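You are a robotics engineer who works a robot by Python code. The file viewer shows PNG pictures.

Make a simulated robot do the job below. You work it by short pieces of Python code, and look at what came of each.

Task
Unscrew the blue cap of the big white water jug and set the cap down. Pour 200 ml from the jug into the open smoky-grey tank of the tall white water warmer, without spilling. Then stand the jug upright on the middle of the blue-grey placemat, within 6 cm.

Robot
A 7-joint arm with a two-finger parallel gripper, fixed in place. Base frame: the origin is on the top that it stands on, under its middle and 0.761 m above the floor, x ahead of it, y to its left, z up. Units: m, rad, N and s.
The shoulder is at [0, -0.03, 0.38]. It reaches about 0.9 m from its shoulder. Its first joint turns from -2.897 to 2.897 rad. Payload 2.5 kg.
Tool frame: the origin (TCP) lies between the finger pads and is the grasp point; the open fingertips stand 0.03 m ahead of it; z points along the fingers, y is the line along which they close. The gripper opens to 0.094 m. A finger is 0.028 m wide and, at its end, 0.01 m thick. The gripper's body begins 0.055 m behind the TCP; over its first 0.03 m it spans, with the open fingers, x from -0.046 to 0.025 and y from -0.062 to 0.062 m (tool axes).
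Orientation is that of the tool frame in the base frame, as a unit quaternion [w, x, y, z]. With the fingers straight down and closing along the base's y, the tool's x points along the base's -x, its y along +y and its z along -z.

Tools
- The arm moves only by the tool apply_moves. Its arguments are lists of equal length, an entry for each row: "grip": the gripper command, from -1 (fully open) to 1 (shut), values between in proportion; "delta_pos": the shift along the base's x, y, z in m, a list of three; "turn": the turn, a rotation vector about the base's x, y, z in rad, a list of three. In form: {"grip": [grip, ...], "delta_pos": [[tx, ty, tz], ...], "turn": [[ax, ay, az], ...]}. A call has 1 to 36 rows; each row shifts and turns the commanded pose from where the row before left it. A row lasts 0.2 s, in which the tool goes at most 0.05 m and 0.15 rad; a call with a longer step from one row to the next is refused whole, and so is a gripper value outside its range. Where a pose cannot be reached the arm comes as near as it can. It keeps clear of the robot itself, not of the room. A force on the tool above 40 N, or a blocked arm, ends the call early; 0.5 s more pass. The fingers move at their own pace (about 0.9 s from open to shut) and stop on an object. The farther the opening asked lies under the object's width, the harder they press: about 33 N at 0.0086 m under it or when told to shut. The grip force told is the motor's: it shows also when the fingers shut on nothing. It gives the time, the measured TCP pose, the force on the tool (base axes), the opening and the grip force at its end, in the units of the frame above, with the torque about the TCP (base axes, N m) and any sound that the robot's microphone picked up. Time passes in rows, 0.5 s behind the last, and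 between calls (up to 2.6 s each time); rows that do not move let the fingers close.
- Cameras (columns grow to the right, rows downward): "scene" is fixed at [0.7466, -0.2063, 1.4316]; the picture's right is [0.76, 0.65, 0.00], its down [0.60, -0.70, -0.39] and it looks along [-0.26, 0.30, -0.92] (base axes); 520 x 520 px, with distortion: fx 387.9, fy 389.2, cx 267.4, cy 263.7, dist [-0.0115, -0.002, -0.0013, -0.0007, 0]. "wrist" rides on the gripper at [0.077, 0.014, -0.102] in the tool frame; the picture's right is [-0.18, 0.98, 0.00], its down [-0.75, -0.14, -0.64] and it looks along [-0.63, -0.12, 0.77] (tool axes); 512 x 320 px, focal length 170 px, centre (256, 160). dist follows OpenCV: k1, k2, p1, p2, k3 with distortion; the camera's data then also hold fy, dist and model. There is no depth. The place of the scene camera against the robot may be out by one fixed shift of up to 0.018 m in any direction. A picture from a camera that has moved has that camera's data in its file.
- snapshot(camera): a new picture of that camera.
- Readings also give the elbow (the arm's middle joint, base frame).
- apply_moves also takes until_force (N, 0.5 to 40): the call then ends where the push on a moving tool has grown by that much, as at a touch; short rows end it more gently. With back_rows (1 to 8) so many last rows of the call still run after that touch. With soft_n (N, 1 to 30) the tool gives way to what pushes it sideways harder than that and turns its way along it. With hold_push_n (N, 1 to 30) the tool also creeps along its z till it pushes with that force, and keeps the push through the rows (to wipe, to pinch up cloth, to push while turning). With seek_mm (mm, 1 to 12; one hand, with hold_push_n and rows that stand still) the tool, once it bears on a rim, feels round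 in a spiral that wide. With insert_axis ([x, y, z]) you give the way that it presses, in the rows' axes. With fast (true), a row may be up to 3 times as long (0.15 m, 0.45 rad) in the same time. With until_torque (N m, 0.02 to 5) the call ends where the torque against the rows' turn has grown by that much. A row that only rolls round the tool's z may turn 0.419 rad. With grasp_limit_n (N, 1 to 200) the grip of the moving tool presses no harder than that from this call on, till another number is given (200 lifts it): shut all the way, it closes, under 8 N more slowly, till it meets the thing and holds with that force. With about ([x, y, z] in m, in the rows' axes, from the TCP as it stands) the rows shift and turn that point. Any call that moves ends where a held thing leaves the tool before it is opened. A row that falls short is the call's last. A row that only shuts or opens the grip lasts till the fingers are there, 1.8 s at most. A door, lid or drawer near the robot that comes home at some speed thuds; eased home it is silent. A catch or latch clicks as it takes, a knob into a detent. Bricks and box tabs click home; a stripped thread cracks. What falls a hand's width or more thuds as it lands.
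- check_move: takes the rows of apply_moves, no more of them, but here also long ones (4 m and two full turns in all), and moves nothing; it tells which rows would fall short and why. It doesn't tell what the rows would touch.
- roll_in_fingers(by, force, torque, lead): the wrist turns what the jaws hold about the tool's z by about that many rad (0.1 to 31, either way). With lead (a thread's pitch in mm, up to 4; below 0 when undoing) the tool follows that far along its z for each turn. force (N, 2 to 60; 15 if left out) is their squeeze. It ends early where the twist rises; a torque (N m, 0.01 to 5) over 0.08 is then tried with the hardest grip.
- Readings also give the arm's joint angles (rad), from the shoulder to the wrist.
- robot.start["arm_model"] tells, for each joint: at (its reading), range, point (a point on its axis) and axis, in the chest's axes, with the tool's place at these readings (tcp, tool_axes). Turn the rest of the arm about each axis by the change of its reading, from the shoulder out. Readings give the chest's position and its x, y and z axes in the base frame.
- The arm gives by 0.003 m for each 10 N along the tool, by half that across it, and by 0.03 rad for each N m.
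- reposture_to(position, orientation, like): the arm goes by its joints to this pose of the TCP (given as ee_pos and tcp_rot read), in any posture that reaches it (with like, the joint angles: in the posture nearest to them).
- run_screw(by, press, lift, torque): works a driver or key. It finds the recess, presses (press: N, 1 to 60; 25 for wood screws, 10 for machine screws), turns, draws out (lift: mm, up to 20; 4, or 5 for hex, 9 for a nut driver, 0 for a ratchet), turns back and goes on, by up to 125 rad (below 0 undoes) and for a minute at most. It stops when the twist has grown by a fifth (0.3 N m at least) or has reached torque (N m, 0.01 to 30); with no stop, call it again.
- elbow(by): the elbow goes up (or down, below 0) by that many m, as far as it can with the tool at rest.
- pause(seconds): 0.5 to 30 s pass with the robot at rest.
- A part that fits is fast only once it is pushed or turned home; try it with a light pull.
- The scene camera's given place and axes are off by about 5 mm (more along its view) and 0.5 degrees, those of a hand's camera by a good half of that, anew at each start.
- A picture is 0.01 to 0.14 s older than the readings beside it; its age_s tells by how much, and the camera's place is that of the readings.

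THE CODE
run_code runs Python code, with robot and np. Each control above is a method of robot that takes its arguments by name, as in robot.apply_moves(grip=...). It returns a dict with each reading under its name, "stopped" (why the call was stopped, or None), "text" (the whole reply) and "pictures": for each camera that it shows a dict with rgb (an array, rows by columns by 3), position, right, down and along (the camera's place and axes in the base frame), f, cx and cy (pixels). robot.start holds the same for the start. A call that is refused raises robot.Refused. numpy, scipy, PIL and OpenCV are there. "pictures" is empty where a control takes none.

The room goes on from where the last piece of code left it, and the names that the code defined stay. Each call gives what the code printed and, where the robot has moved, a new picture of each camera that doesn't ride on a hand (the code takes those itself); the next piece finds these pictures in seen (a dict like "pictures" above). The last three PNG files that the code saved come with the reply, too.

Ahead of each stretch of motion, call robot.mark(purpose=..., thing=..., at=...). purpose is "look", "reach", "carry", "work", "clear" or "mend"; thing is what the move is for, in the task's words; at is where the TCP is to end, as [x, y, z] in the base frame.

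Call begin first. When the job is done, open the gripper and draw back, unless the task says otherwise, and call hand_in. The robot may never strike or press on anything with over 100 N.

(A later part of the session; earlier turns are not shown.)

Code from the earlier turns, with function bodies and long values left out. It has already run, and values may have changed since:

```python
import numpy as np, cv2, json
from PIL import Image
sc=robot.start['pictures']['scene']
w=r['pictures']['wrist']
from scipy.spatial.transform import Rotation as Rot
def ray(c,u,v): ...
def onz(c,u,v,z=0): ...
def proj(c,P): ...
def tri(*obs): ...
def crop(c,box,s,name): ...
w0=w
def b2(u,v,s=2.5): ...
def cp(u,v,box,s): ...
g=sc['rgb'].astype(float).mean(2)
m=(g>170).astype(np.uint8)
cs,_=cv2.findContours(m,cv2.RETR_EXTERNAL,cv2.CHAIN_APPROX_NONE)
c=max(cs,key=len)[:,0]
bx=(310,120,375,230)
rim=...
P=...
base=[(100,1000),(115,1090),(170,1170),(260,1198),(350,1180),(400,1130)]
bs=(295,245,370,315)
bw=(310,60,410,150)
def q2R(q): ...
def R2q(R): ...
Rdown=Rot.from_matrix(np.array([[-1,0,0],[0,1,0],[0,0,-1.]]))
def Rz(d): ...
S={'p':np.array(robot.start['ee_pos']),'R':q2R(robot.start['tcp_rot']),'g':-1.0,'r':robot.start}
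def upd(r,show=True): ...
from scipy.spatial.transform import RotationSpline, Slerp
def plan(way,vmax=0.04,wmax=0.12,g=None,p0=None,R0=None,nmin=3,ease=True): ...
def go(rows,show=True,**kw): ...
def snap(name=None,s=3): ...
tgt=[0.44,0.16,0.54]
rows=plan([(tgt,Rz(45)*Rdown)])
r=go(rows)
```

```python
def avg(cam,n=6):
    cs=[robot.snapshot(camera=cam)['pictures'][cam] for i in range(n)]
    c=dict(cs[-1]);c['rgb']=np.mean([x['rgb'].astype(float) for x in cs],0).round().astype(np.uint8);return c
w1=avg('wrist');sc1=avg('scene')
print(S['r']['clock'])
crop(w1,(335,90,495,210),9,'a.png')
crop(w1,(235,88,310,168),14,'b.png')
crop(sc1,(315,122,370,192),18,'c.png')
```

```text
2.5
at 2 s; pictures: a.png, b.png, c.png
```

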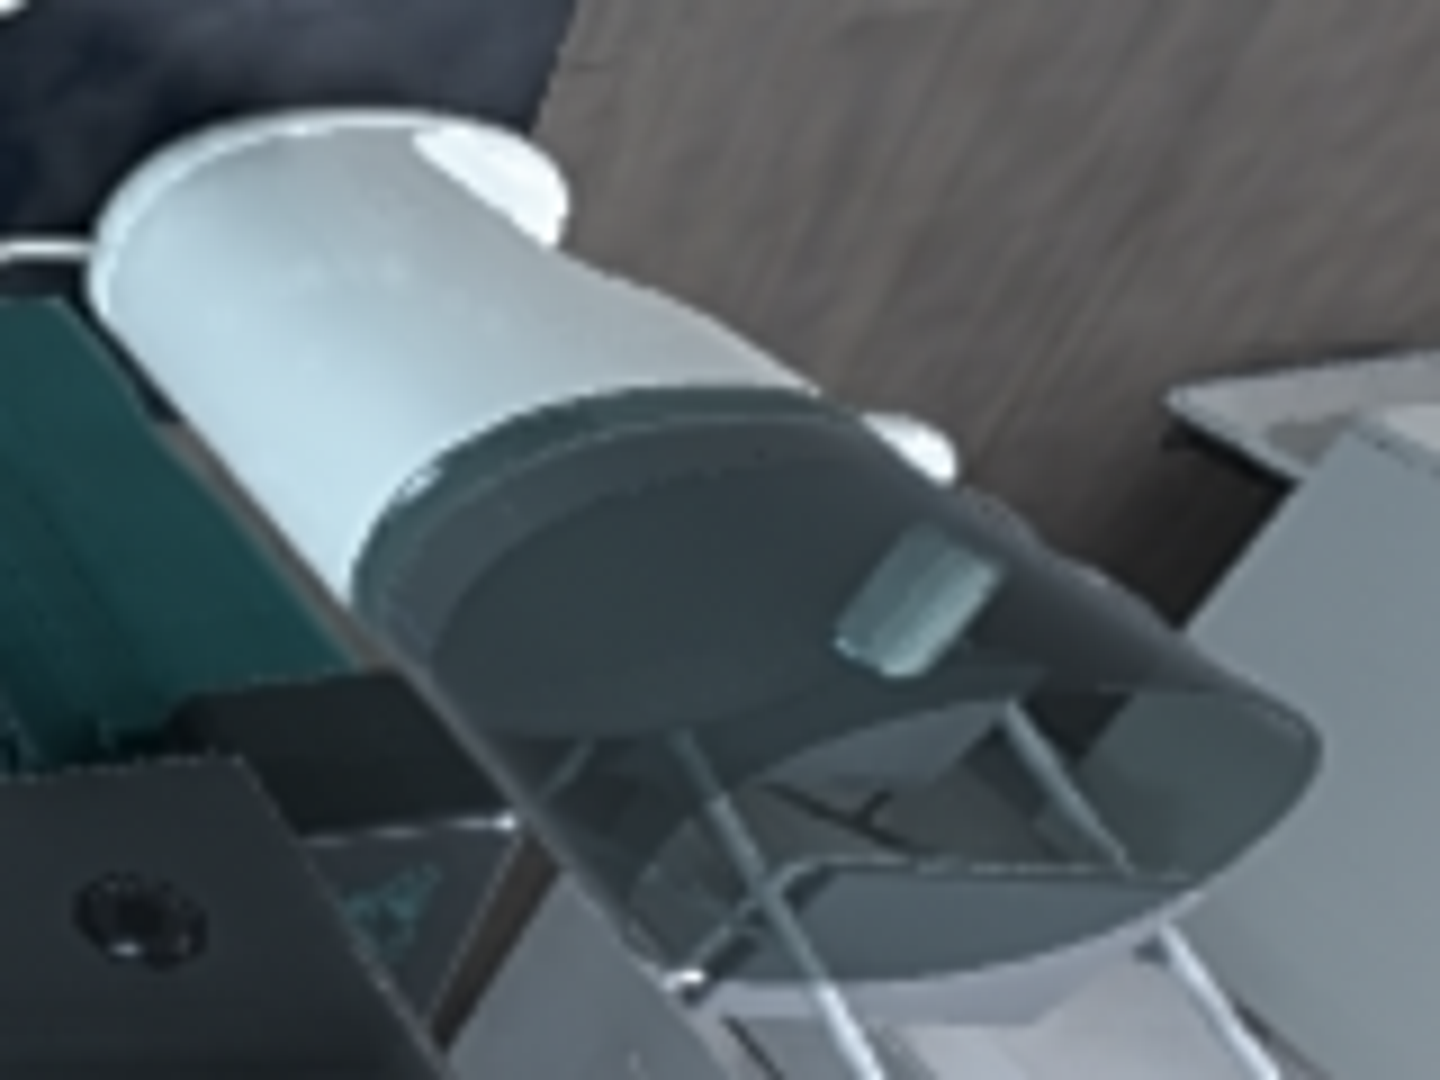

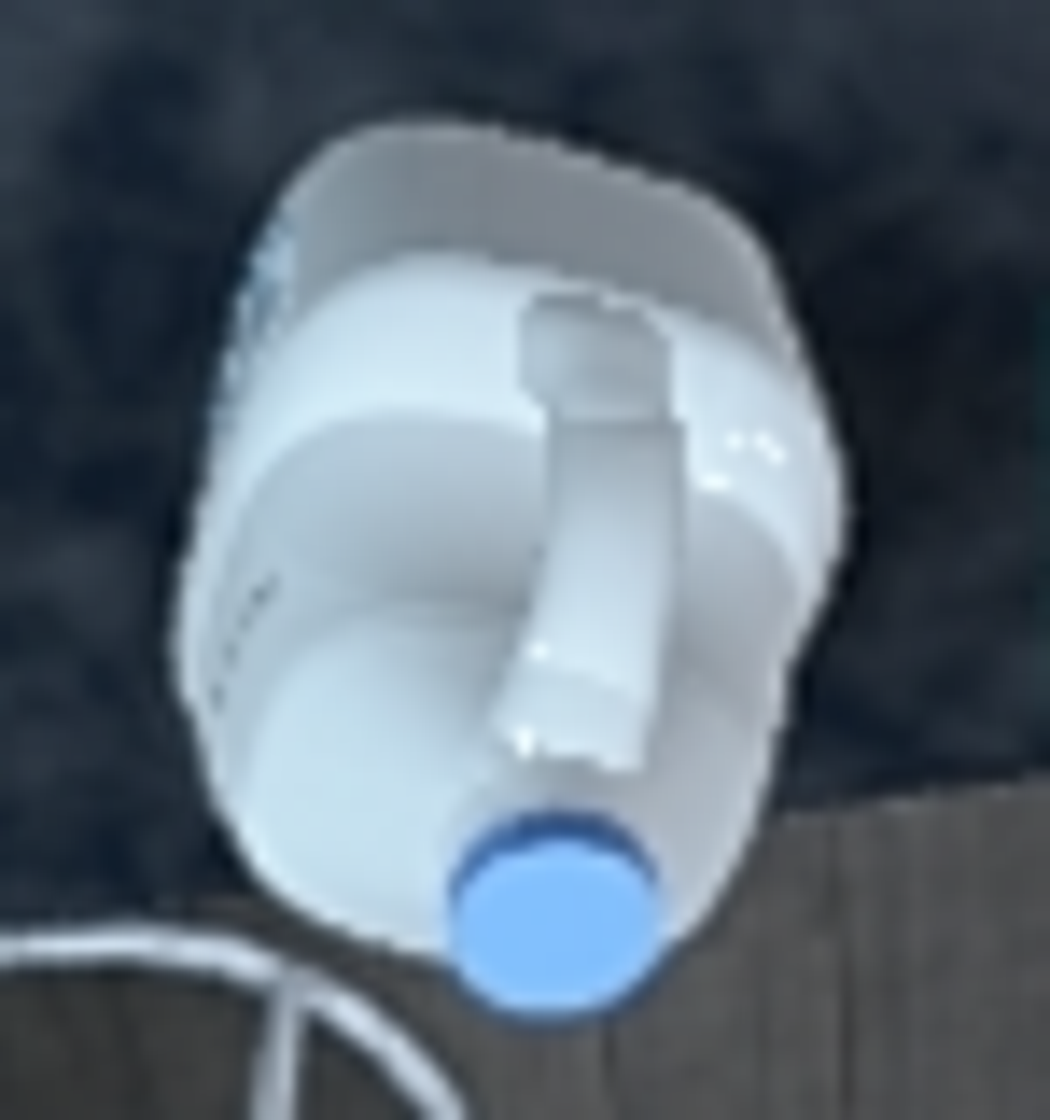

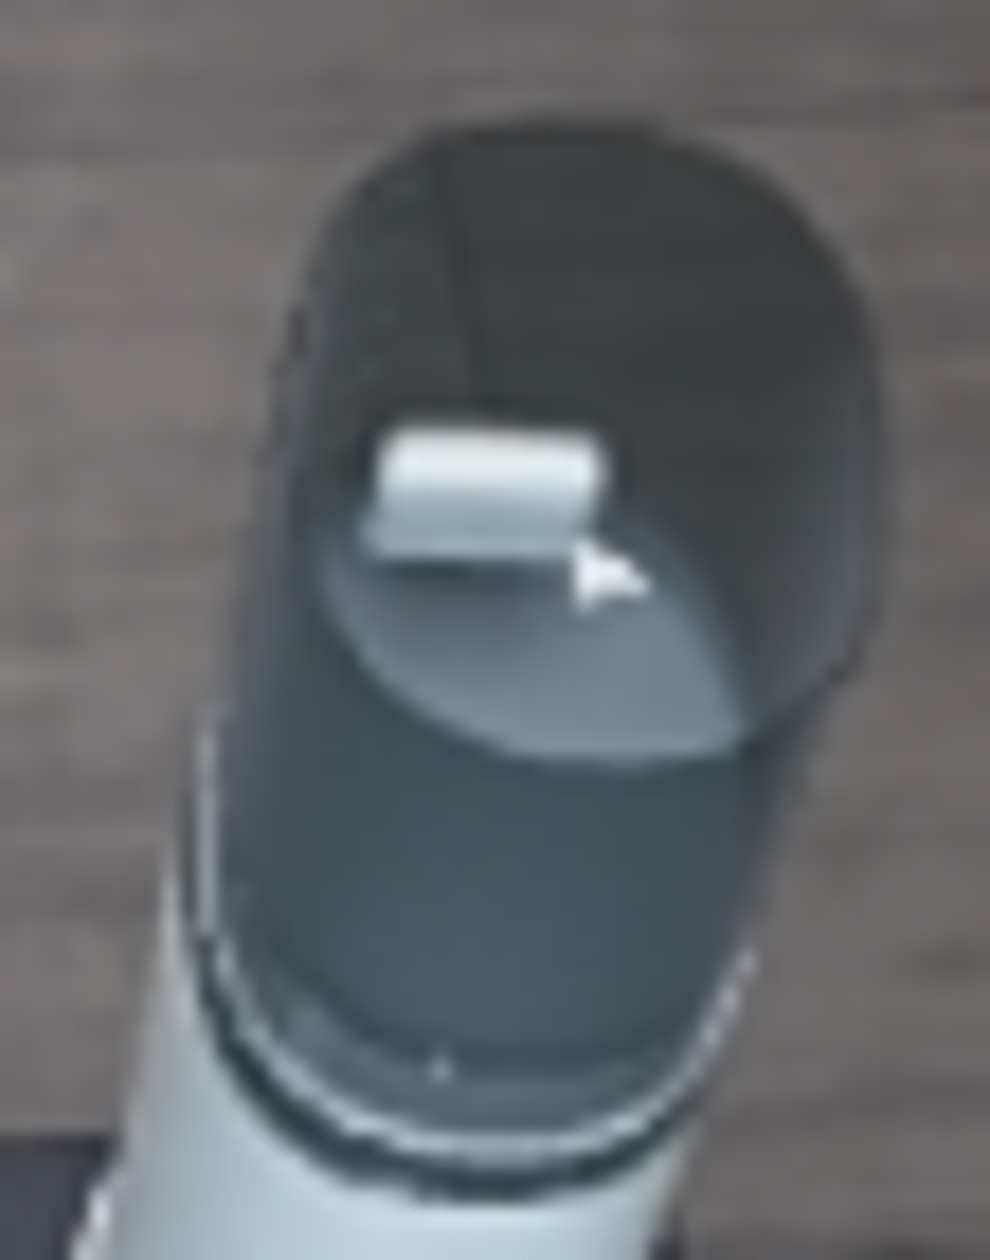

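```python
from scipy.optimize import least_squares
bA=(335,90,495,210);bB=(235,88,310,168);bC=(315,122,370,192)
print('cap w0/w1',tri((w0,*cp(797,815,bw,12)),(w1,*cp(555,928,bB,14))))
print('cap sc/w1',tri((sc,*cp(607,238,bs,14)),(w1,*cp(555,928,bB,14))))
print('matB',onz(w1,*b2(618,281,3),.002),onz(w0,*b2(869,366,3),.002),onz(sc,*b2(752,870),.002))
print('matC',onz(w1,*b2(428,359,3),.002),onz(w0,*b2(791,492,3),.002),onz(sc,*b2(815,1083),.002))
rw=[(1322,750),(1290,815),(1200,888),(1080,945),(950,975),(800,987),(700,978),(640,945),(632,905),(680,835),(770,770),(870,725),(1000,697),(1130,688),(1240,693),(1300,712)]
rs=[(560,115),(440,130),(340,210),(292,340),(295,480),(330,600),(400,690),(500,750),(620,770),(740,745),(840,670),(885,540),(885,400),(840,260),(760,170),(660,125)]
def sup(P,x):
    cx,cy,z,a,b,th,n=x[:7]
    c,s=np.cos(th),np.sin(th);d=P[:,:2]-[cx,cy];u=d@[c,s];v=d@[-s,c]
    r=(np.abs(u/a)**n+np.abs(v/b)**n)**(1/n); return (1-1/r)*np.linalg.norm(d,axis=1)
for off in ([0,0,0],[-0.002,-0.008,0]):
    s2=dict(sc1);s2['position']=sc1['position']+off
    def f(x):
        A=np.array([onz(w1,*cp(u,v,bA,9),x[2]) for u,v in rw]);B=np.array([onz(s2,*cp(u,v,bC,18),x[2]) for u,v in rs])
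        return np.r_[sup(A,x),sup(B,x)]
    o=least_squares(f,[.375,.645,.38,.077,.058,np.radians(129),2.3]);print(o.x,np.degrees(o.x[5]),np.abs(o.fun).max())
tank=o.x.copy()
```

```text
cap w0/w1 (array([0.5943, 0.3284, 0.2537]), [0.000939451992464067, 0.0009394519924639559])
cap sc/w1 (array([0.5914, 0.3296, 0.2582]), [0.0026163431384429964, 0.002616343138442948])
matB [0.6573 0.0824 0.002 ] [0.6579 0.0743 0.002 ] [0.6582 0.0836 0.002 ]
matC [ 0.9023 -0.089   0.002 ] [ 0.9037 -0.0933  0.002 ] [ 0.9033 -0.0851  0.002 ]
[0.3734 0.6505 0.3686 0.0775 0.0575 2.2224 2.3121] 127.33677386157517 0.0020305843929615494
[0.3735 0.6375 0.3752 0.0764 0.0567 2.2205 2.3021] 127.22448898643917 0.002467494864882299
at 2 s; pictures: none, as the robot has not moved
```

```python
def gw(wd): return 1-2*wd/0.0943
tgt=[0.593,0.328,0.315]
rows=plan([([0.56,0.292,0.385],Rz(-35)*Rdown),(tgt,Rz(-65)*Rdown)],g=gw(0.068),wmax=0.14)
print(len(rows['grip']),robot.check_move(**rows)['text'])
r=go(rows)
w2=avg('wrist',4);Image.fromarray(w2['rgb']).resize((1536,960),Image.BICUBIC).save('a.png')
```

```text
17 would fall short: row 15, 16 (row 15: the arm is stretched; short by 0.017 m and 0.105 rad; no clear posture reaches the last pose from here; it does with the tool turned by [0.489, -0.175, 0.0] rad about the base axes)
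clock: 6.0
ee_pos: [0.5814, 0.3158, 0.3374]
tcp_rot: [-0.001, 0.461, 0.888, 0.001]
contact_force: [0.2, -0.5, 0.5]
moment: [0.01, 0.01, -0.02]
opening: 0.0752
grip_force: 0.1
joint angles: [-0.543, 1.251, -0.068, 0.176, 0.066, 1.712, 1.485]
elbow: [0.3101, 0.1542, 0.4611]
out of reach, approached as far as the arm can: row 15 (row 15: the arm is stretched; short by 0.014 m and 0.07 rad)
joints allow a turn about the tool's z of: [1.571, -4.538]
chest position: [-0.0003, -0.0011, 0.3808]
chest axes: [[1.0, 0.0, 0.0], [0.0, 1.0, 0.0], [0.0, 0.0, 1.0]]
at 6 s; pictures: scene, a.png
```

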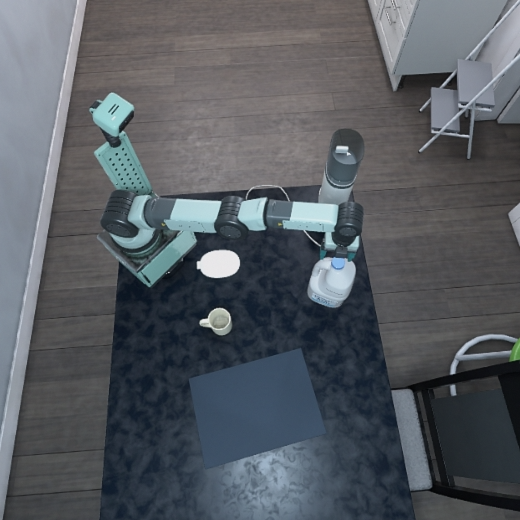

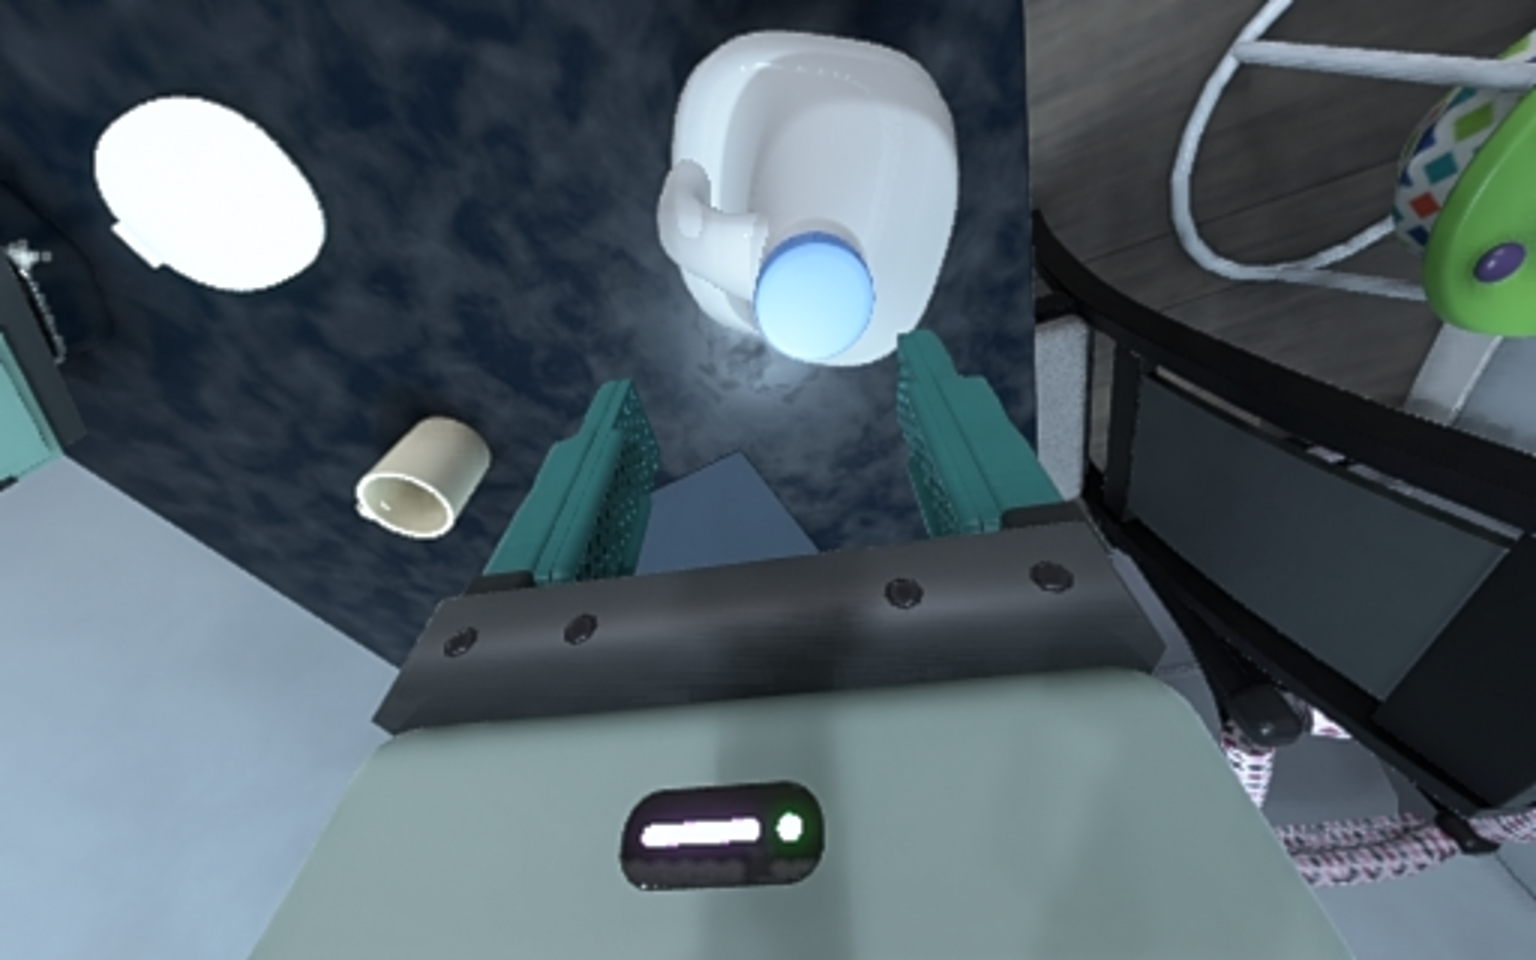

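```python
S['g']=gw(0.0752)
bD=(212,4,328,128)
def cropE(c,box,s,name,lo=None,hi=None):
    a=c['rgb'][box[1]:box[3],box[0]:box[2]].astype(float)
    if lo is not None: a=np.clip((a-lo)/(hi-lo),0,1)*255
    Image.fromarray(a.astype(np.uint8)).resize(((box[2]-box[0])*s,(box[3]-box[1])*s),Image.BICUBIC).save(name)
cropE(w2,bD,11,'a.png',110,240)
cropE(sc1,bs,16,'b.png',120,240)
cropE(w0,bw,12,'c.png',110,240)
print({k:v for k,v in w2.items() if k!='rgb'})
AM=robot.start['arm_model'];CH=np.array(robot.start['chest position'])
def fk(q,allp=False):
    R=np.eye(3);t=np.zeros(3);pts=[]
    for i in range(7):
        a=np.array(AM['axis'][i]);a/=np.linalg.norm(a);p=np.array(AM['point'][i])
        pts.append(R@p+t+CH)
        Ri=Rot.from_rotvec(a*(q[i]-AM['at'][i])).as_matrix()
        t=t+R@(p-Ri@p);R=R@Ri
    P=R@np.array(AM['tcp'])+t+CH;Rt=R@np.array(AM['tool_axes']).T
    return (P,Rt,np.array(pts)) if allp else (P,Rt)
P,Rt,pts=fk(S['r']['joint angles'],True);print(P,S['p'],pts[3],pts[5],np.linalg.norm(pts[5]-pts[1]))
```

```text
{'position': array([0.5471, 0.3854, 0.4394]), 'right': array([0.9083, 0.4184, 0.0025]), 'down': array([ 0.3195, -0.6976,  0.6413]), 'along': array([ 0.2701, -0.5816, -0.7673]), 'f': 170.0, 'cx': 256.0, 'cy': 160.0, 'age_s': 0.088}
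[0.5796 0.3145 0.3389] [0.5814 0.3158 0.3374] [0.3083 0.1521 0.4605] [0.5791 0.3141 0.5439] 0.6938747043087666
at 6 s; pictures: a.png, b.png, c.png
```

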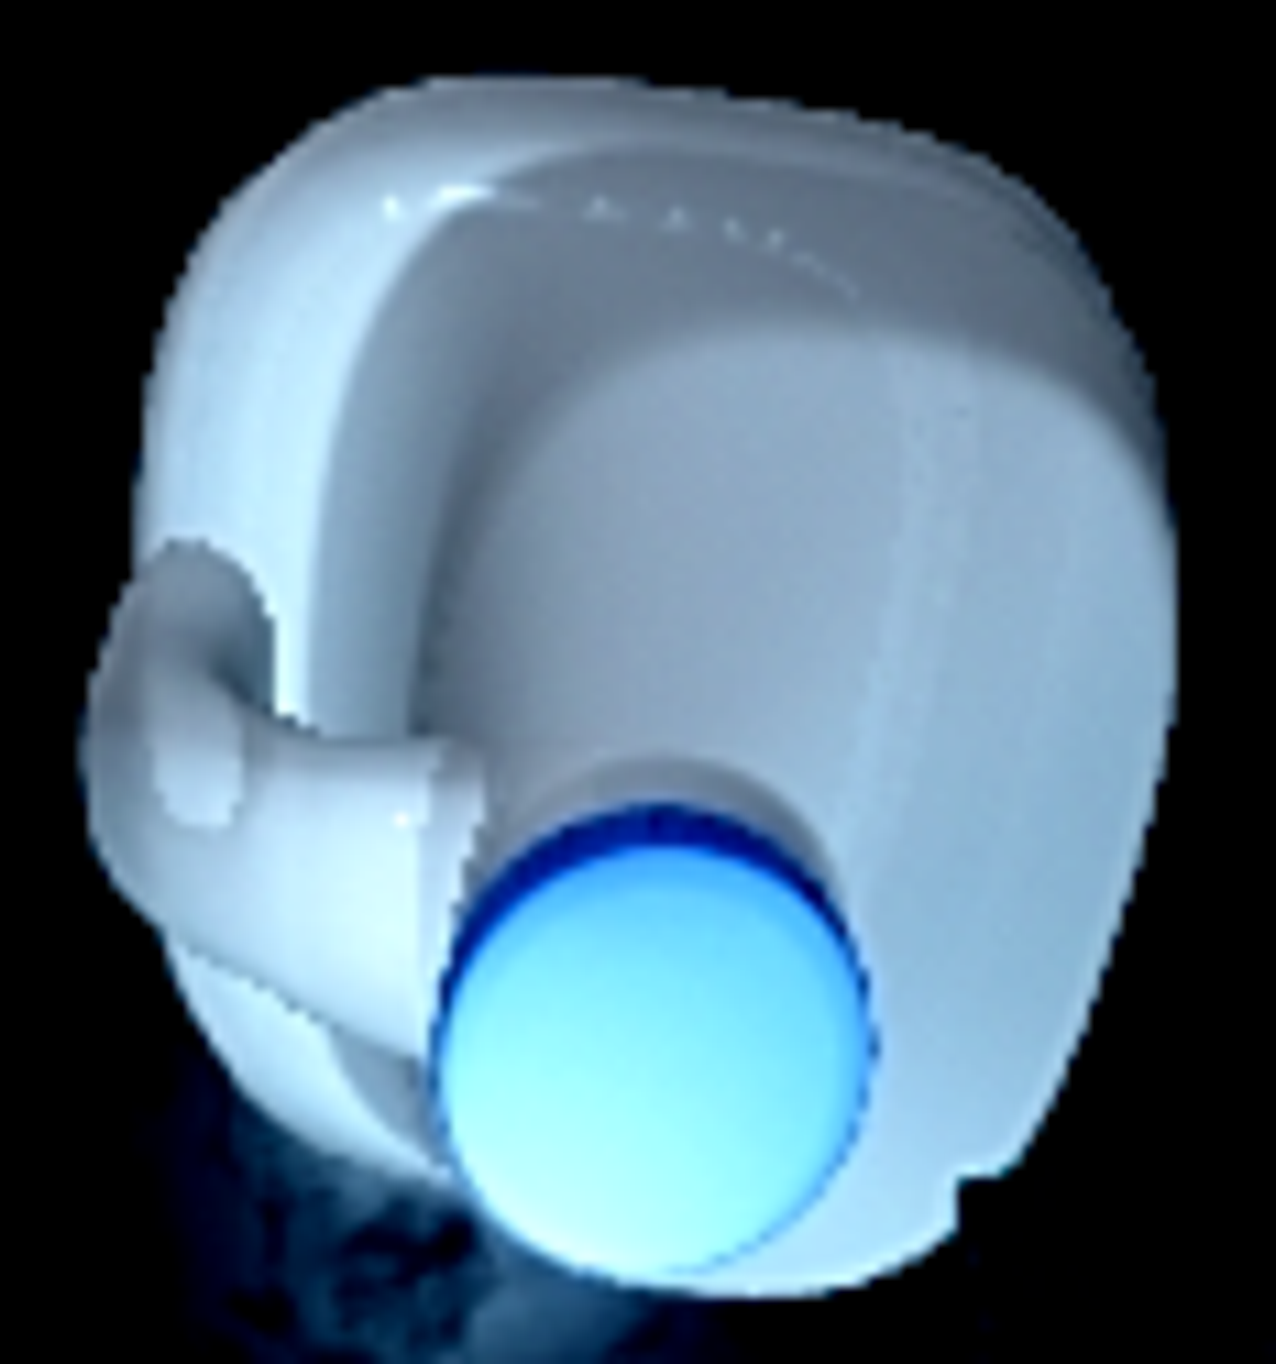

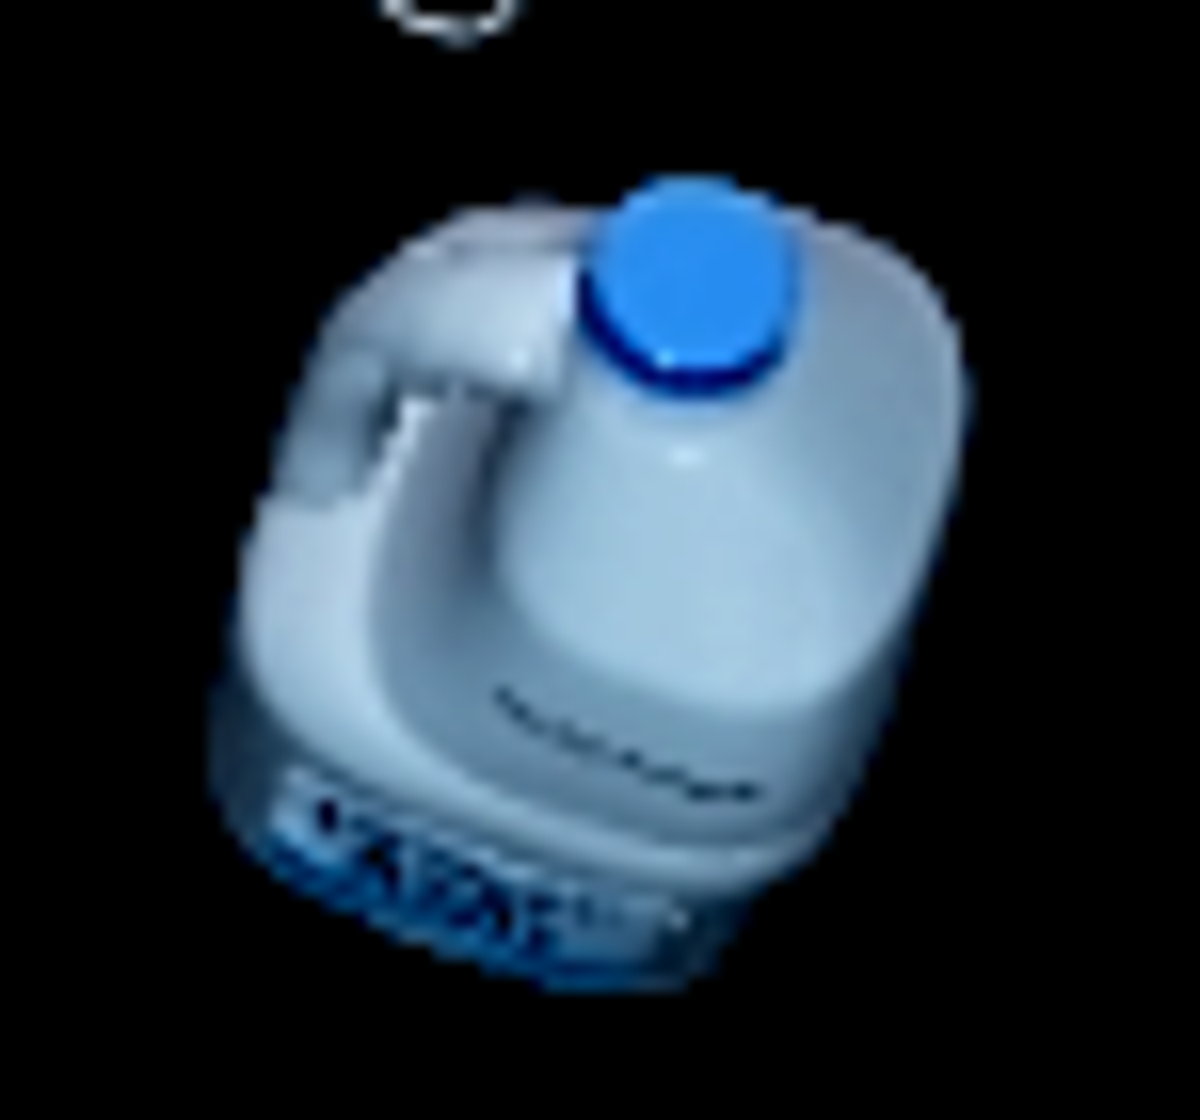

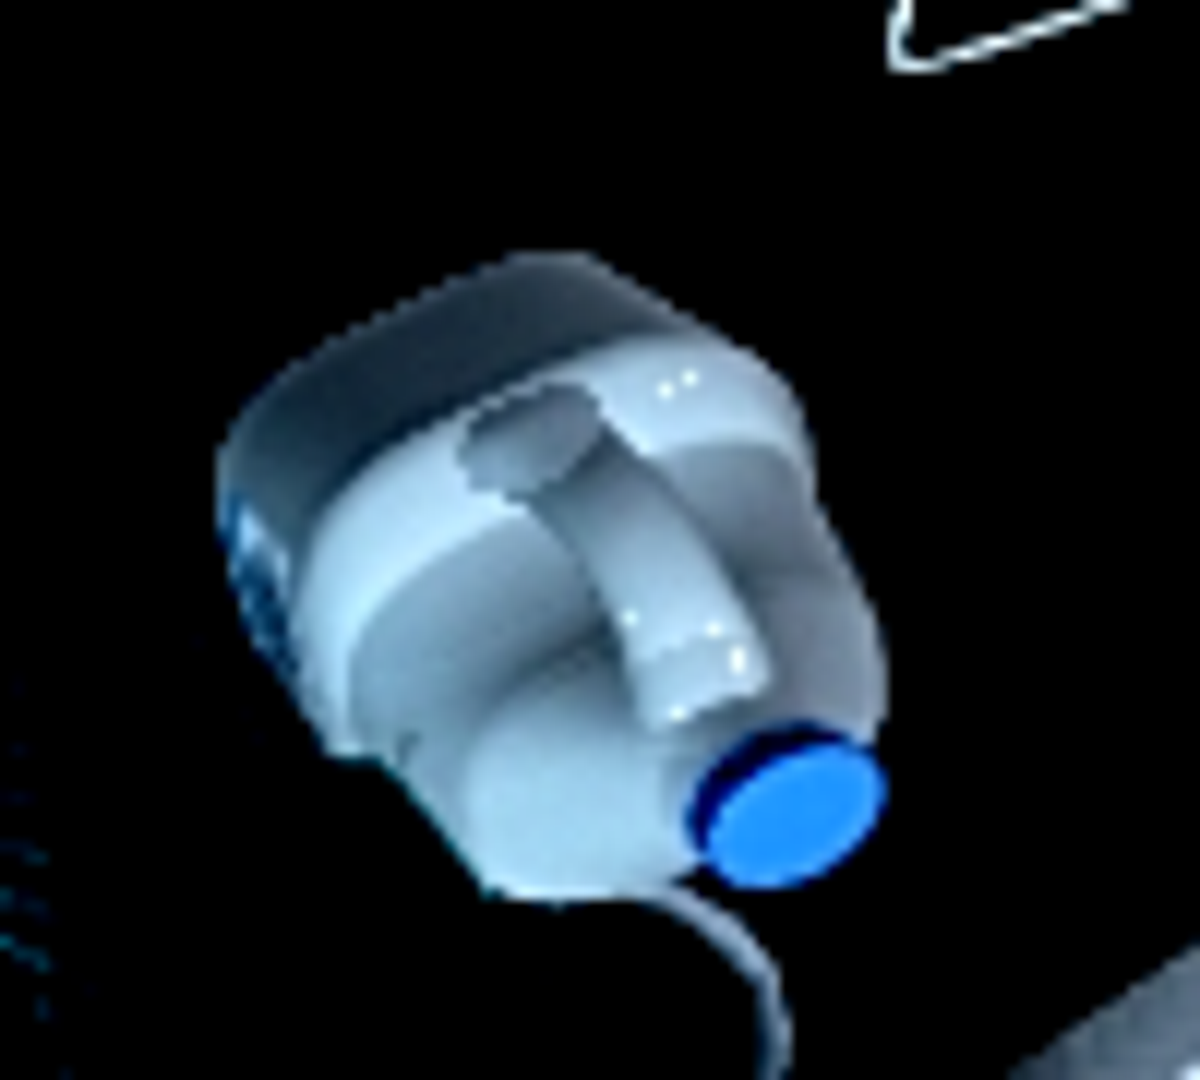

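```python
def rect(c,x0=0.1,x1=1.0,y0=-0.4,y1=0.8,res=0.002):
    xs=np.arange(x0,x1,res);ys=np.arange(y0,y1,res);X,Y=np.meshgrid(xs,ys)
    P=np.stack([X.ravel(),Y.ravel(),0*X.ravel()],1);uv=proj(c,P).astype(np.float32)
    ok=((P-c['position'])@c['along'])>0.05;uv[~ok]=-10
    g=cv2.remap(c['rgb'].astype(np.float32).mean(2),uv[:,0].reshape(X.shape),uv[:,1].reshape(X.shape),cv2.INTER_CUBIC,borderValue=0)
    g=np.log(np.clip(g,5,255)); hp=cv2.GaussianBlur(g,(0,0),1.2)-cv2.GaussianBlur(g,(0,0),7)
    return hp.astype(np.float32),xs,ys
def matches(ca,cb,thr=0.72):
    A,xs,ys=rect(ca);B,_,_=rect(cb);out=[];h=16;s=10
    for j in range(h+s,len(ys)-h-s,16):
        for i in range(h+s,len(xs)-h-s,16):
            T=A[j-h:j+h+1,i-h:i+h+1]
            if T.std()<0.02 or np.abs(T).max()>0.5: continue
            M=cv2.matchTemplate(B[j-h-s:j+h+s+1,i-h-s:i+h+s+1],T,cv2.TM_CCOEFF_NORMED)
            _,mx,_,(a,b)=cv2.minMaxLoc(M)
            if mx<thr or a in(0,2*s) or b in(0,2*s): continue
            da=.5*(M[b,a-1]-M[b,a+1])/(M[b,a-1]-2*M[b,a]+M[b,a+1]);db=.5*(M[b-1,a]-M[b+1,a])/(M[b-1,a]-2*M[b,a]+M[b+1,a])
            Pa=[xs[i],ys[j],0];Pb=[xs[i]+(a-s+da)*.002,ys[j]+(b-s+db)*.002,0]
            out.append(np.r_[proj(ca,Pa)[0],proj(cb,Pb)[0]])
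    return np.array(out)
cams={'s':sc1,'w0':w0,'w1':w1,'w2':w2}
MM={}
for a,b in [('s','w0'),('s','w1'),('s','w2'),('w0','w1'),('w1','w2'),('w0','w2')]:
    MM[a,b]=matches(cams[a],cams[b]);print(a,b,len(MM[a,b]))
def corr(c,x):
    c=dict(c);Rm=np.array([c['right'],c['down'],c['along']]).T
    U,_,Vt=np.linalg.svd(Rm);Rm=U@Vt
    if c.get('dist') is not None: r_,t_=x[6:9],x[9:12]; c['position']=np.array(c['position'])+t_
    else: r_,t_=x[0:3],x[3:6]; c['position']=np.array(c['position'])+Rm@t_
    Rm=Rm@Rot.from_rotvec(r_).as_matrix();c['right'],c['down'],c['along']=Rm.T;return c
def onzs(c,uv,z=0):
    fy=c.get('fy',c['f'])
    if c.get('dist') is not None:
        K=np.array([[c['f'],0,c['cx']],[0,fy,c['cy']],[0,0,1]]);xy=cv2.undistortPoints(uv[:,None,:].astype(float),K,np.array(c['dist'],float))[:,0]
    else: xy=(uv-[c['cx'],c['cy']])/c['f']
    d=c['along']+xy[:,:1]*c['right']+xy[:,1:]*c['down'];return c['position']+d*((z-c['position'][2])/d[:,2:])
def fb(x):
    C={k:corr(c,x) for k,c in cams.items()};r=[]
    for (a,b),m in MM.items():
        if len(m): r.append(((onzs(C[a],m[:,:2])-onzs(C[b],m[:,2:]))[:,:2]/0.002).ravel())
    r.append(x/np.array([.005]*3+[.003]*3+[.009]*3+[.012]*3))
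    return np.concatenate(r)
o=least_squares(fb,np.zeros(12),loss='soft_l1',f_scale=0.7,x_scale=0.005);CAL=o.x;print(CAL,np.median(np.abs(fb(np.zeros(12)))),np.median(np.abs(o.fun)))
C={k:corr(c,CAL) for k,c in cams.items()}
capobs=[(C['s'],*cp(607,238,bs,14)),(C['w0'],*cp(797,815,bw,12)),(C['w1'],*cp(555,928,bB,14)),(C['w2'],*cp(655,1062,bD,11))]
print(tri(*capobs))
```

```text
s w0 223
s w1 155
s w2 152
w0 w1 179
w1 w2 56
w0 w2 114
[-0.0002  0.0036 -0.0056  0.0012  0.0018 -0.0066  0.0026 -0.0053  0.0026
  0.0091 -0.0024  0.0069] 1.4248973620010832 0.270685691136939
(array([0.5918, 0.3321, 0.257 ]), [0.00038368594753717555, 0.0009697646883505669, 0.0007877400235163429, 0.0006817092422477765])
at 6 s; pictures: none, as the robot has not moved
```

```python
cap=tri(*capobs)[0]
# cap circle fit in w2
edge=[(655,845),(540,880),(462,970),(438,1070),(470,1185),(560,1260),(660,1280),(780,1235),(860,1120),(872,1030),(830,925),(750,862)]
E=np.array([onz(C['w2'],*cp(u,v,bD,11),cap[2]) for u,v in edge])
oo=least_squares(lambda x:np.linalg.norm(E[:,:2]-x[:2],axis=1)-x[2],[.59,.33,.02]);print('cap circle',oo.x)
p,d=ray(C['w2'],*cp(665,803,bD,11));
for z in (0.25,0.245,0.24,0.235):
    print(z,np.linalg.norm(onz(C['w2'],*cp(665,803,bD,11),z)[:2]-oo.x[:2]),np.linalg.norm(onz(C['w2'],*cp(665,756,bD,11),z-0.015)[:2]-oo.x[:2]))
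# heading from the back face of the base
a=onz(C['w1'],*cp(470,125,bB,14),.01);b=onz(C['w1'],*cp(680,185,bB,14),.01);print('back',a,b,np.degrees(np.arctan2(*(b-a)[1::-1]))-90)
a=onz(C['w0'],*cp(290,360,bw,12),.01);b=onz(C['w0'],*cp(490,255,bw,12),.01);print('back',a,b,np.degrees(np.arctan2(*(b-a)[1::-1]))-90)
a=onz(C['s'],*cp(280,805,bs,14),.01);b=onz(C['s'],*cp(500,875,bs,14),.01);print('side',a,b,np.degrees(np.arctan2(*(b-a)[1::-1])))
def onplane(c,uv,n,p0):
    p,d=ray(c,*uv);return p+d*((p0-p)@n)/(d@n)
for hd in (21,24):
  Rj=Rz(hd).as_matrix();O=np.r_[cap[:2],0]
  def J(P): return (np.array(P)-O)@Rj
  print('heading',hd)
  print('foot w1',J(onplane(C['w1'],cp(580,298,bB,14),Rj[:,1],O)),'w0',J(onplane(C['w0'],cp(510,400,bw,12),Rj[:,1],O)))
  print('foot tri',J(tri((C['w1'],*cp(580,298,bB,14)),(C['w0'],*cp(510,400,bw,12)),(C['w2'],*cp(140,600,bD,11)))[0]))
  print('crease tri',J(tri((C['w1'],*cp(612,420,bB,14)),(C['w0'],*cp(565,475,bw,12)))[0]))
  print('top corner L',J(tri((C['w1'],*cp(640,768,bB,14)),(C['w0'],*cp(768,685,bw,12)),(C['w2'],*cp(485,780,bD,11)))[0]))
  print('top corner R',J(tri((C['w1'],*cp(495,735,bB,14)),(C['w0'],*cp(648,725,bw,12)),(C['s'],*cp(560,385,bs,16)))[0]))
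  print('outer sil w2',np.array([J(onplane(C['w2'],cp(u,v,bD,11),Rj[:,1],O)) for u,v in [(135,590),(95,670),(82,750),(95,850),(150,920)]]))
  print('outer sil s',np.array([J(onplane(C['s'],cp(u,v,bs,16),Rj[:,1],O)) for u,v in [(272,480),(295,400),(330,320),(380,280),(450,255)]]))
```

```text
cap circle [0.5932 0.3304 0.0223]
0.25 0.024249168178717057 0.025063250167356686
0.245 0.023032954985546316 0.02397312678939049
0.24 0.02182661472290602 0.022894053473783788
0.235 0.020631879266020215 0.02182766909572212
back [0.5314 0.2795 0.01  ] [0.5117 0.336  0.01  ] 19.2377343077046
back [0.5351 0.2736 0.01  ] [0.5109 0.338  0.01  ] 20.63612915903012
side [0.5903 0.2498 0.01  ] [0.6484 0.273  0.01  ] 21.86043919658615
heading 21
foot w1 [-0.065   0.      0.0832] w0 [-0.076   0.      0.1107]
foot tri [-0.0704  0.0037  0.0954]
crease tri [-0.0598  0.0029  0.1384]
top corner L [-0.0178  0.0153  0.2189]
top corner R [-0.0187 -0.0164  0.2168]
outer sil w2 [[-0.0844 -0.      0.0287]
 [-0.0807 -0.      0.1007]
 [-0.0743 -0.      0.1524]
 [-0.0649  0.      0.2001]
 [-0.0547  0.      0.2252]]
outer sil s [[-0.0735 -0.      0.0787]
 [-0.0731 -0.      0.1281]
 [-0.0702 -0.      0.1766]
 [-0.062  -0.      0.2049]
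 [-0.0492 -0.      0.2279]]
heading 24
foot w1 [-0.0717  0.      0.1003] w0 [-0.0845 -0.      0.1254]
foot tri [-0.0701  0.0074  0.0954]
crease tri [-0.0596  0.006   0.1384]
top corner L [-0.017   0.0162  0.2189]
top corner R [-0.0196 -0.0154  0.2168]
outer sil w2 [[-0.0888  0.      0.0005]
 [-0.0846  0.      0.0785]
 [-0.0775 -0.      0.1351]
 [-0.0672 -0.      0.1875]
 [-0.0562  0.      0.2158]]
outer sil s [[-0.0733  0.      0.0879]
 [-0.0729  0.      0.137 ]
 [-0.0701 -0.      0.1848]
 [-0.062  -0.      0.212 ]
 [-0.0492 -0.      0.2334]]
at 6 s; pictures: none, as the robot has not moved
```

```python
E=np.array([onz(w2,*cp(u,v,bD,11),cap[2]) for u,v in edge])
print('raw circle',least_squares(lambda x:np.linalg.norm(E[:,:2]-x[:2],axis=1)-x[2],[.59,.33,.02]).x)
az=np.radians(31.3);tang=np.array([-np.sin(az),np.cos(az),0]);rad=np.array([np.cos(az),np.sin(az),0])
def lean(d): return Rot.from_rotvec(-tang*np.radians(d))
Rg=lean(3.2)*Rz(-59)*Rdown
zt=Rg.as_matrix()[:,2];print(zt)
capmid=np.array([0.5932,0.3302,0.2495])
pg=capmid-0.0185*zt
rows=plan([(pg-0.036*zt,lean(3.6)*Rz(-59)*Rdown),(pg,Rg)],vmax=0.02,g=gw(0.070))
def ok(rows,**kw):
    t=robot.check_move(**rows,**kw)['text'];print(len(rows['grip']),'rows:',t);return t.startswith('every row is in reach')
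if ok(rows):
    robot.mark(purpose='reach',thing='blue cap of the water jug',at=pg.tolist())
    r=go(rows)
    w3=avg('wrist',3);Image.fromarray(w3['rgb']).resize((1536,960),Image.BICUBIC).save('a.png')
print(pg)
```

```text
raw circle [0.5915 0.3291 0.0215]
[ 0.0477  0.029  -0.9984]
6 rows: every row is in reach
clock: 8.3
ee_pos: [0.592, 0.3279, 0.2696]
tcp_rot: [0.014, 0.49, 0.871, 0.027]
contact_force: [0.3, -0.9, 0.0]
moment: [0.01, 0.0, -0.01]
opening: 0.0841
grip_force: 0.0
joint angles: [-0.564, 1.185, -0.086, 0.529, 0.086, 1.368, 1.546]
elbow: [0.2999, 0.1569, 0.4832]
joints allow a turn about the tool's z of: [1.571, -4.712]
chest position: [-0.0003, -0.0011, 0.3808]
chest axes: [[1.0, 0.0, 0.0], [0.0, 1.0, 0.0], [0.0, 0.0, 1.0]]
[0.5923 0.3297 0.268 ]
at 8 s; pictures: scene, a.png
```

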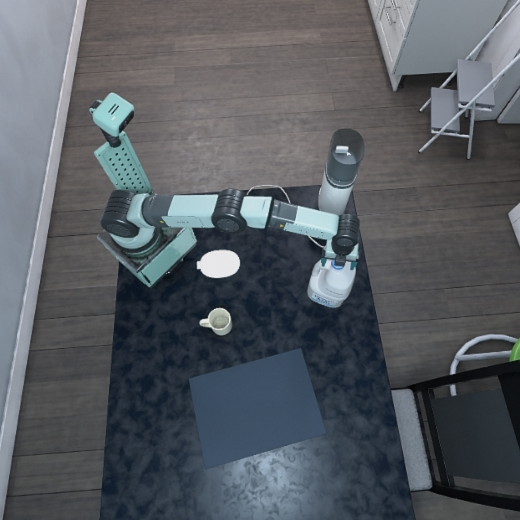

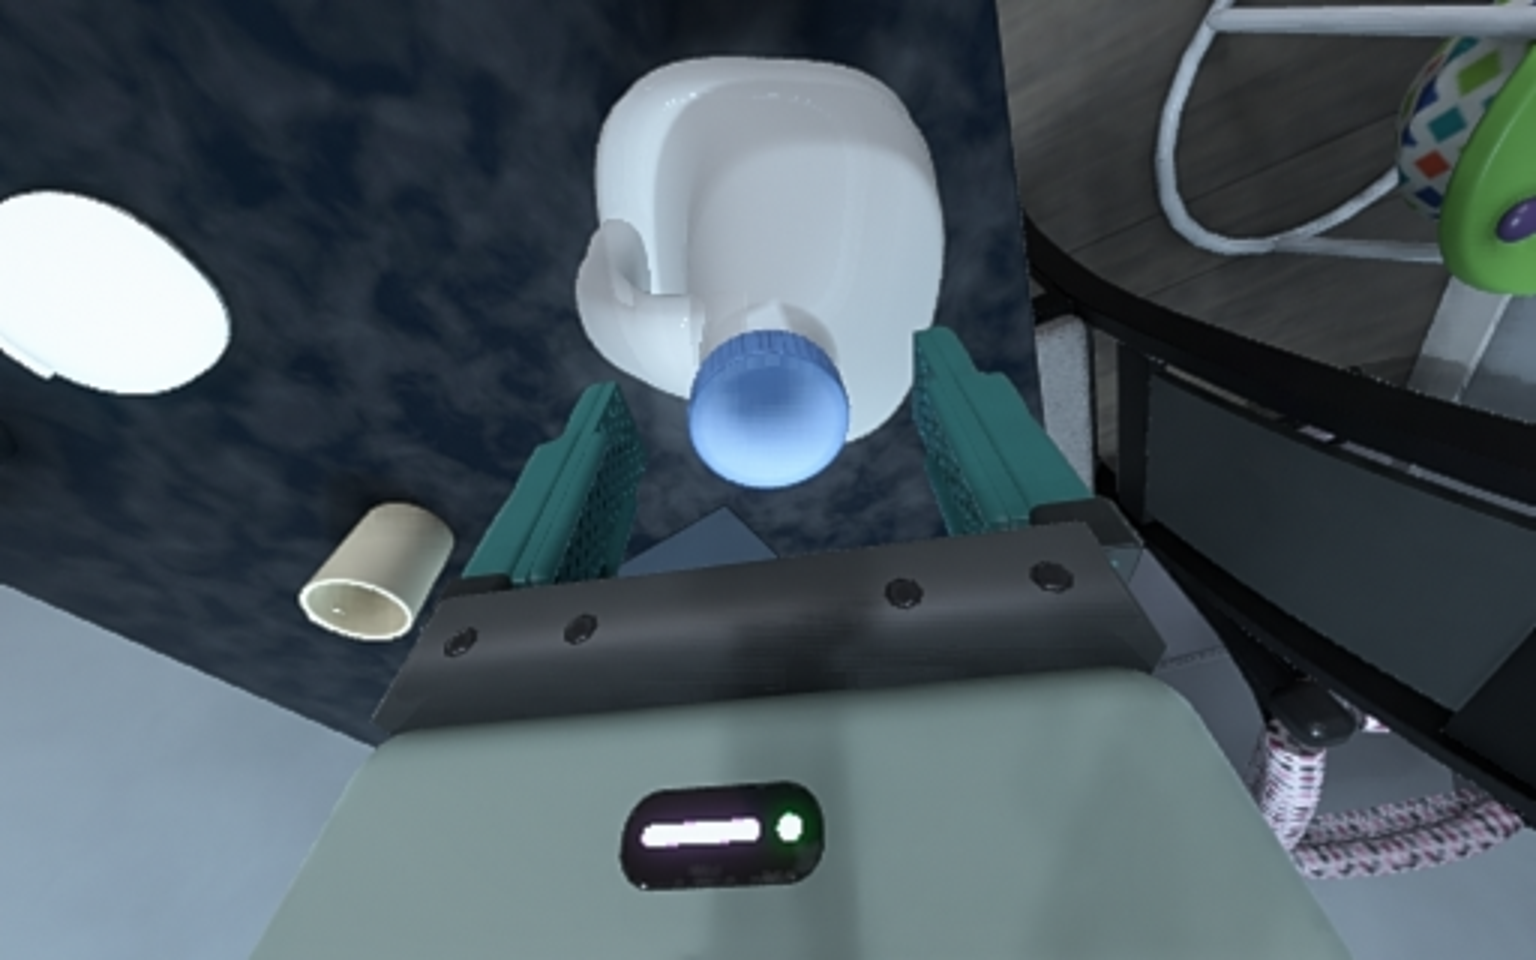

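```python
bE=(180,95,330,185)
crop(w3,bE,9,'a.png')
a=w3['rgb'].astype(float)
def capmask(c):
    a=c['rgb'].astype(float);return ((a[...,2]-a[...,0])>35)&(a[...,2]>110)&((a[...,2]-a[...,1])>14)
def capedge(c,seed):
    m=capmask(c).astype(np.uint8);n,l=cv2.connectedComponents(m);m=(l==l[seed[1],seed[0]]).astype(np.uint8)
    cs,_=cv2.findContours(m,cv2.RETR_EXTERNAL,cv2.CHAIN_APPROX_NONE);return max(cs,key=len)[:,0].astype(float)
e3=capedge(w3,(256,135));e2=capedge(w2,(272,80));print(len(e3),len(e2))
from scipy.spatial import ConvexHull
def silres(c,e,x):
    t=np.linspace(0,2*np.pi,120,endpoint=False);P=np.r_[np.c_[x[0]+x[3]*np.cos(t),x[1]+x[3]*np.sin(t),0*t+x[2]],np.c_[x[0]+x[3]*np.cos(t),x[1]+x[3]*np.sin(t),0*t+x[2]-x[4]]]
    H=ConvexHull(proj(c,P)).equations;return (e@H[:,:2].T+H[:,2]).max(1)+0.5
for nm,cal in (('raw',np.zeros(12)),('cal',CAL)):
    c3=corr(w3,cal);c2=corr(w2,cal)
    o=least_squares(lambda x:np.r_[silres(c3,e3,x),silres(c2,e2,x)],[.593,.33,.257,.022,.015],loss='soft_l1');x=o.x
    print(nm,x,np.abs(o.fun).mean(),'tool',S['R'].inv().apply([x[0],x[1],x[2]-x[4]/2]-S['p']))
    print(proj(c3,S['p']+S['R'].apply([[0,-.042,.03],[0,.042,.03],[0.007,-.042,.03],[0.007,.042,.03]]))*3+1)
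print(robot.pause(seconds=0.5)['text'] if False else '')
```

```text
250 312
raw [ 0.6063  0.3157  0.2189  0.0376 -0.    ] 6.181106927030683 tool [-0.0179  0.0028  0.0509]
[[638.4598 421.9118]
 [916.3153 376.5332]
 [630.3691 402.4959]
 [916.2321 354.3639]]
cal [ 0.6009  0.3281  0.2451  0.033  -0.    ] 6.286748339751889 tool [-0.0045  0.0062  0.025 ]
[[638.2887 417.6828]
 [904.5596 375.6751]
 [630.6618 398.912 ]
 [904.2944 354.4531]]
at 8 s; pictures: a.png
```

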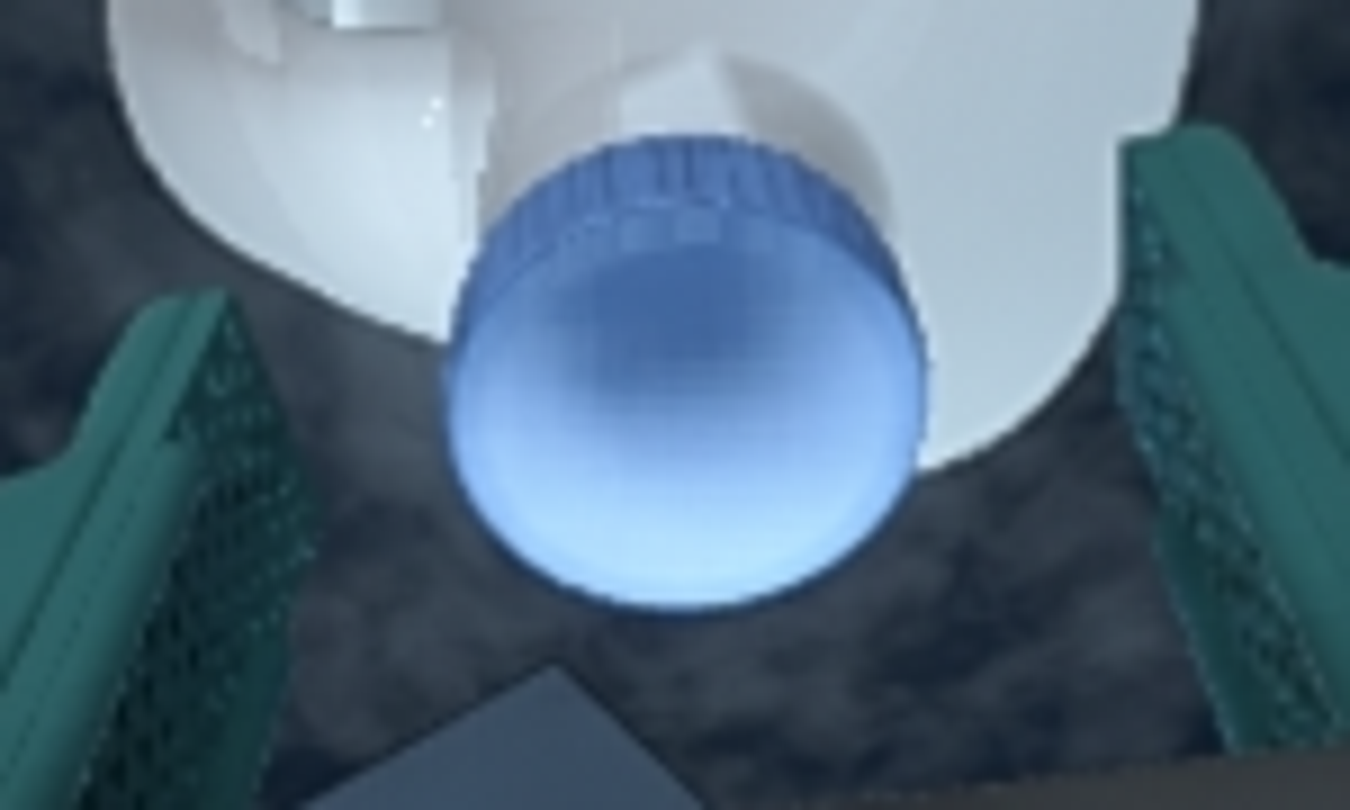

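```python
e3=np.array([cp(u,v,bE,9) for u,v in [(690,133),(590,148),(510,205),(460,310),(443,400),(462,495),(520,565),(600,605),(680,615),(780,595),(860,545),(915,465),(930,380),(912,290),(865,205),(790,152)]])
e2=np.array([cp(u,v,bD,11) for u,v in [(665,802),(560,828),(480,900),(435,1010),(432,1100),(470,1190),(560,1262),(660,1282),(780,1238),(860,1130),(878,1040),(850,930),(770,835)]])
for nm,cal in (('raw',np.zeros(12)),('cal',CAL)):
    c3=corr(w3,cal);c2=corr(w2,cal)
    o=least_squares(lambda x:np.r_[silres(c3,e3,x),silres(c2,e2,x)]-0.5,[.593,.33,.257,.022,.015],loss='soft_l1');x=o.x
    print(nm,x,np.abs(o.fun).mean(),'tool',S['R'].inv().apply([x[0],x[1],x[2]-x[4]/2]-S['p']))
    zt=S['R'].as_matrix()[:,2]
    for uv in [(225,290),(315,550),(1125,148),(1120,395)]:
        print('   tip',S['R'].inv().apply(onplane(c3,cp(*uv,bE,9),zt,S['p']+0.03*zt)-S['p']))
```

```text
raw [0.5919 0.3284 0.2544 0.0223 0.0138] 0.29106635850607215 tool [ 0.0004 -0.0011  0.022 ]
   tip [ 0.0146 -0.044   0.03  ]
   tip [-0.0176 -0.0462  0.03  ]
   tip [0.0131 0.0416 0.03  ]
   tip [-0.0135  0.041   0.03  ]
cal [0.5918 0.3321 0.2619 0.0221 0.0136] 0.27282738621629127 tool [0.0036 0.0011 0.0145]
   tip [ 0.0137 -0.0446  0.03  ]
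   tip [-0.02   -0.0468  0.03  ]
   tip [0.0128 0.045  0.03  ]
   tip [-0.0151  0.0445  0.03  ]
at 8 s; pictures: none, as the robot has not moved
```

```python
def still(n,g=None):
    g=S['g'] if g is None else g
    return dict(grip=[g]*n,delta_pos=[[0,0,0]]*n,turn=[[0,0,0]]*n)
def cat(*rs): return {k:sum([list(r[k]) for r in rs],[]) for k in ('grip','delta_pos','turn')}
robot.mark(purpose='reach',thing='blue cap of the water jug',at=[0.592,0.328,0.267])
r=go(cat(dict(grip=[gw(0.055)],delta_pos=[[0,0,-0.0025]],turn=[[0,0,0]]),still(1,1.0)))
if 0.038<r['opening']<0.048:
    d=np.array([0,0,0.012])-0.006*rad
    rows=cat(dict(grip=[1]*3,delta_pos=[(d*k).tolist() for k in (.25,.4,.35)],turn=[[0,0,0]]*3),still(3))
    if ok(rows):
        robot.mark(purpose='carry',thing='water jug, nearer so that the hand can stand upright on its cap',at=[0.555,0.305,0.267])
        r=go(rows)
        w4=snap('a.png')
```

```text
clock: 9.4
ee_pos: [0.5917, 0.3282, 0.2688]
tcp_rot: [0.013, 0.489, 0.872, 0.025]
contact_force: [-1.6, -0.1, 3.9]
moment: [-0.01, 0.01, -0.02]
opening: 0.0428
grip_force: 33.0
joint angles: [-0.564, 1.197, -0.084, 0.508, 0.086, 1.381, 1.546]
elbow: [0.3008, 0.1559, 0.4784]
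joints allow a turn about the tool's z of: [1.571, -4.712]
chest position: [-0.0003, -0.0011, 0.3808]
chest axes: [[1.0, 0.0, 0.0001], [0.0, 1.0, 0.0], [-0.0001, 0.0, 1.0]]
6 rows: every row is in reach
clock: 10.8
ee_pos: [0.5865, 0.3258, 0.2732]
tcp_rot: [0.013, 0.49, 0.871, 0.024]
contact_force: [0.5, 0.6, -15.3]
mean force: [-0.32, -0.2, -15.39]
moment: [-0.06, 0.03, 0.04]
opening: 0.0427
grip_force: 32.9
joint angles: [-0.567, 1.15, -0.086, 0.592, 0.084, 1.349, 1.543]
elbow: [0.295, 0.1532, 0.4939]
joints allow a turn about the tool's z of: [1.571, -4.712]
chest position: [-0.0002, -0.0011, 0.3808]
chest axes: [[1.0, 0.0, -0.0003], [0.0, 1.0, -0.0002], [0.0003, 0.0002, 1.0]]
at 11 s; pictures: scene, a.png
```

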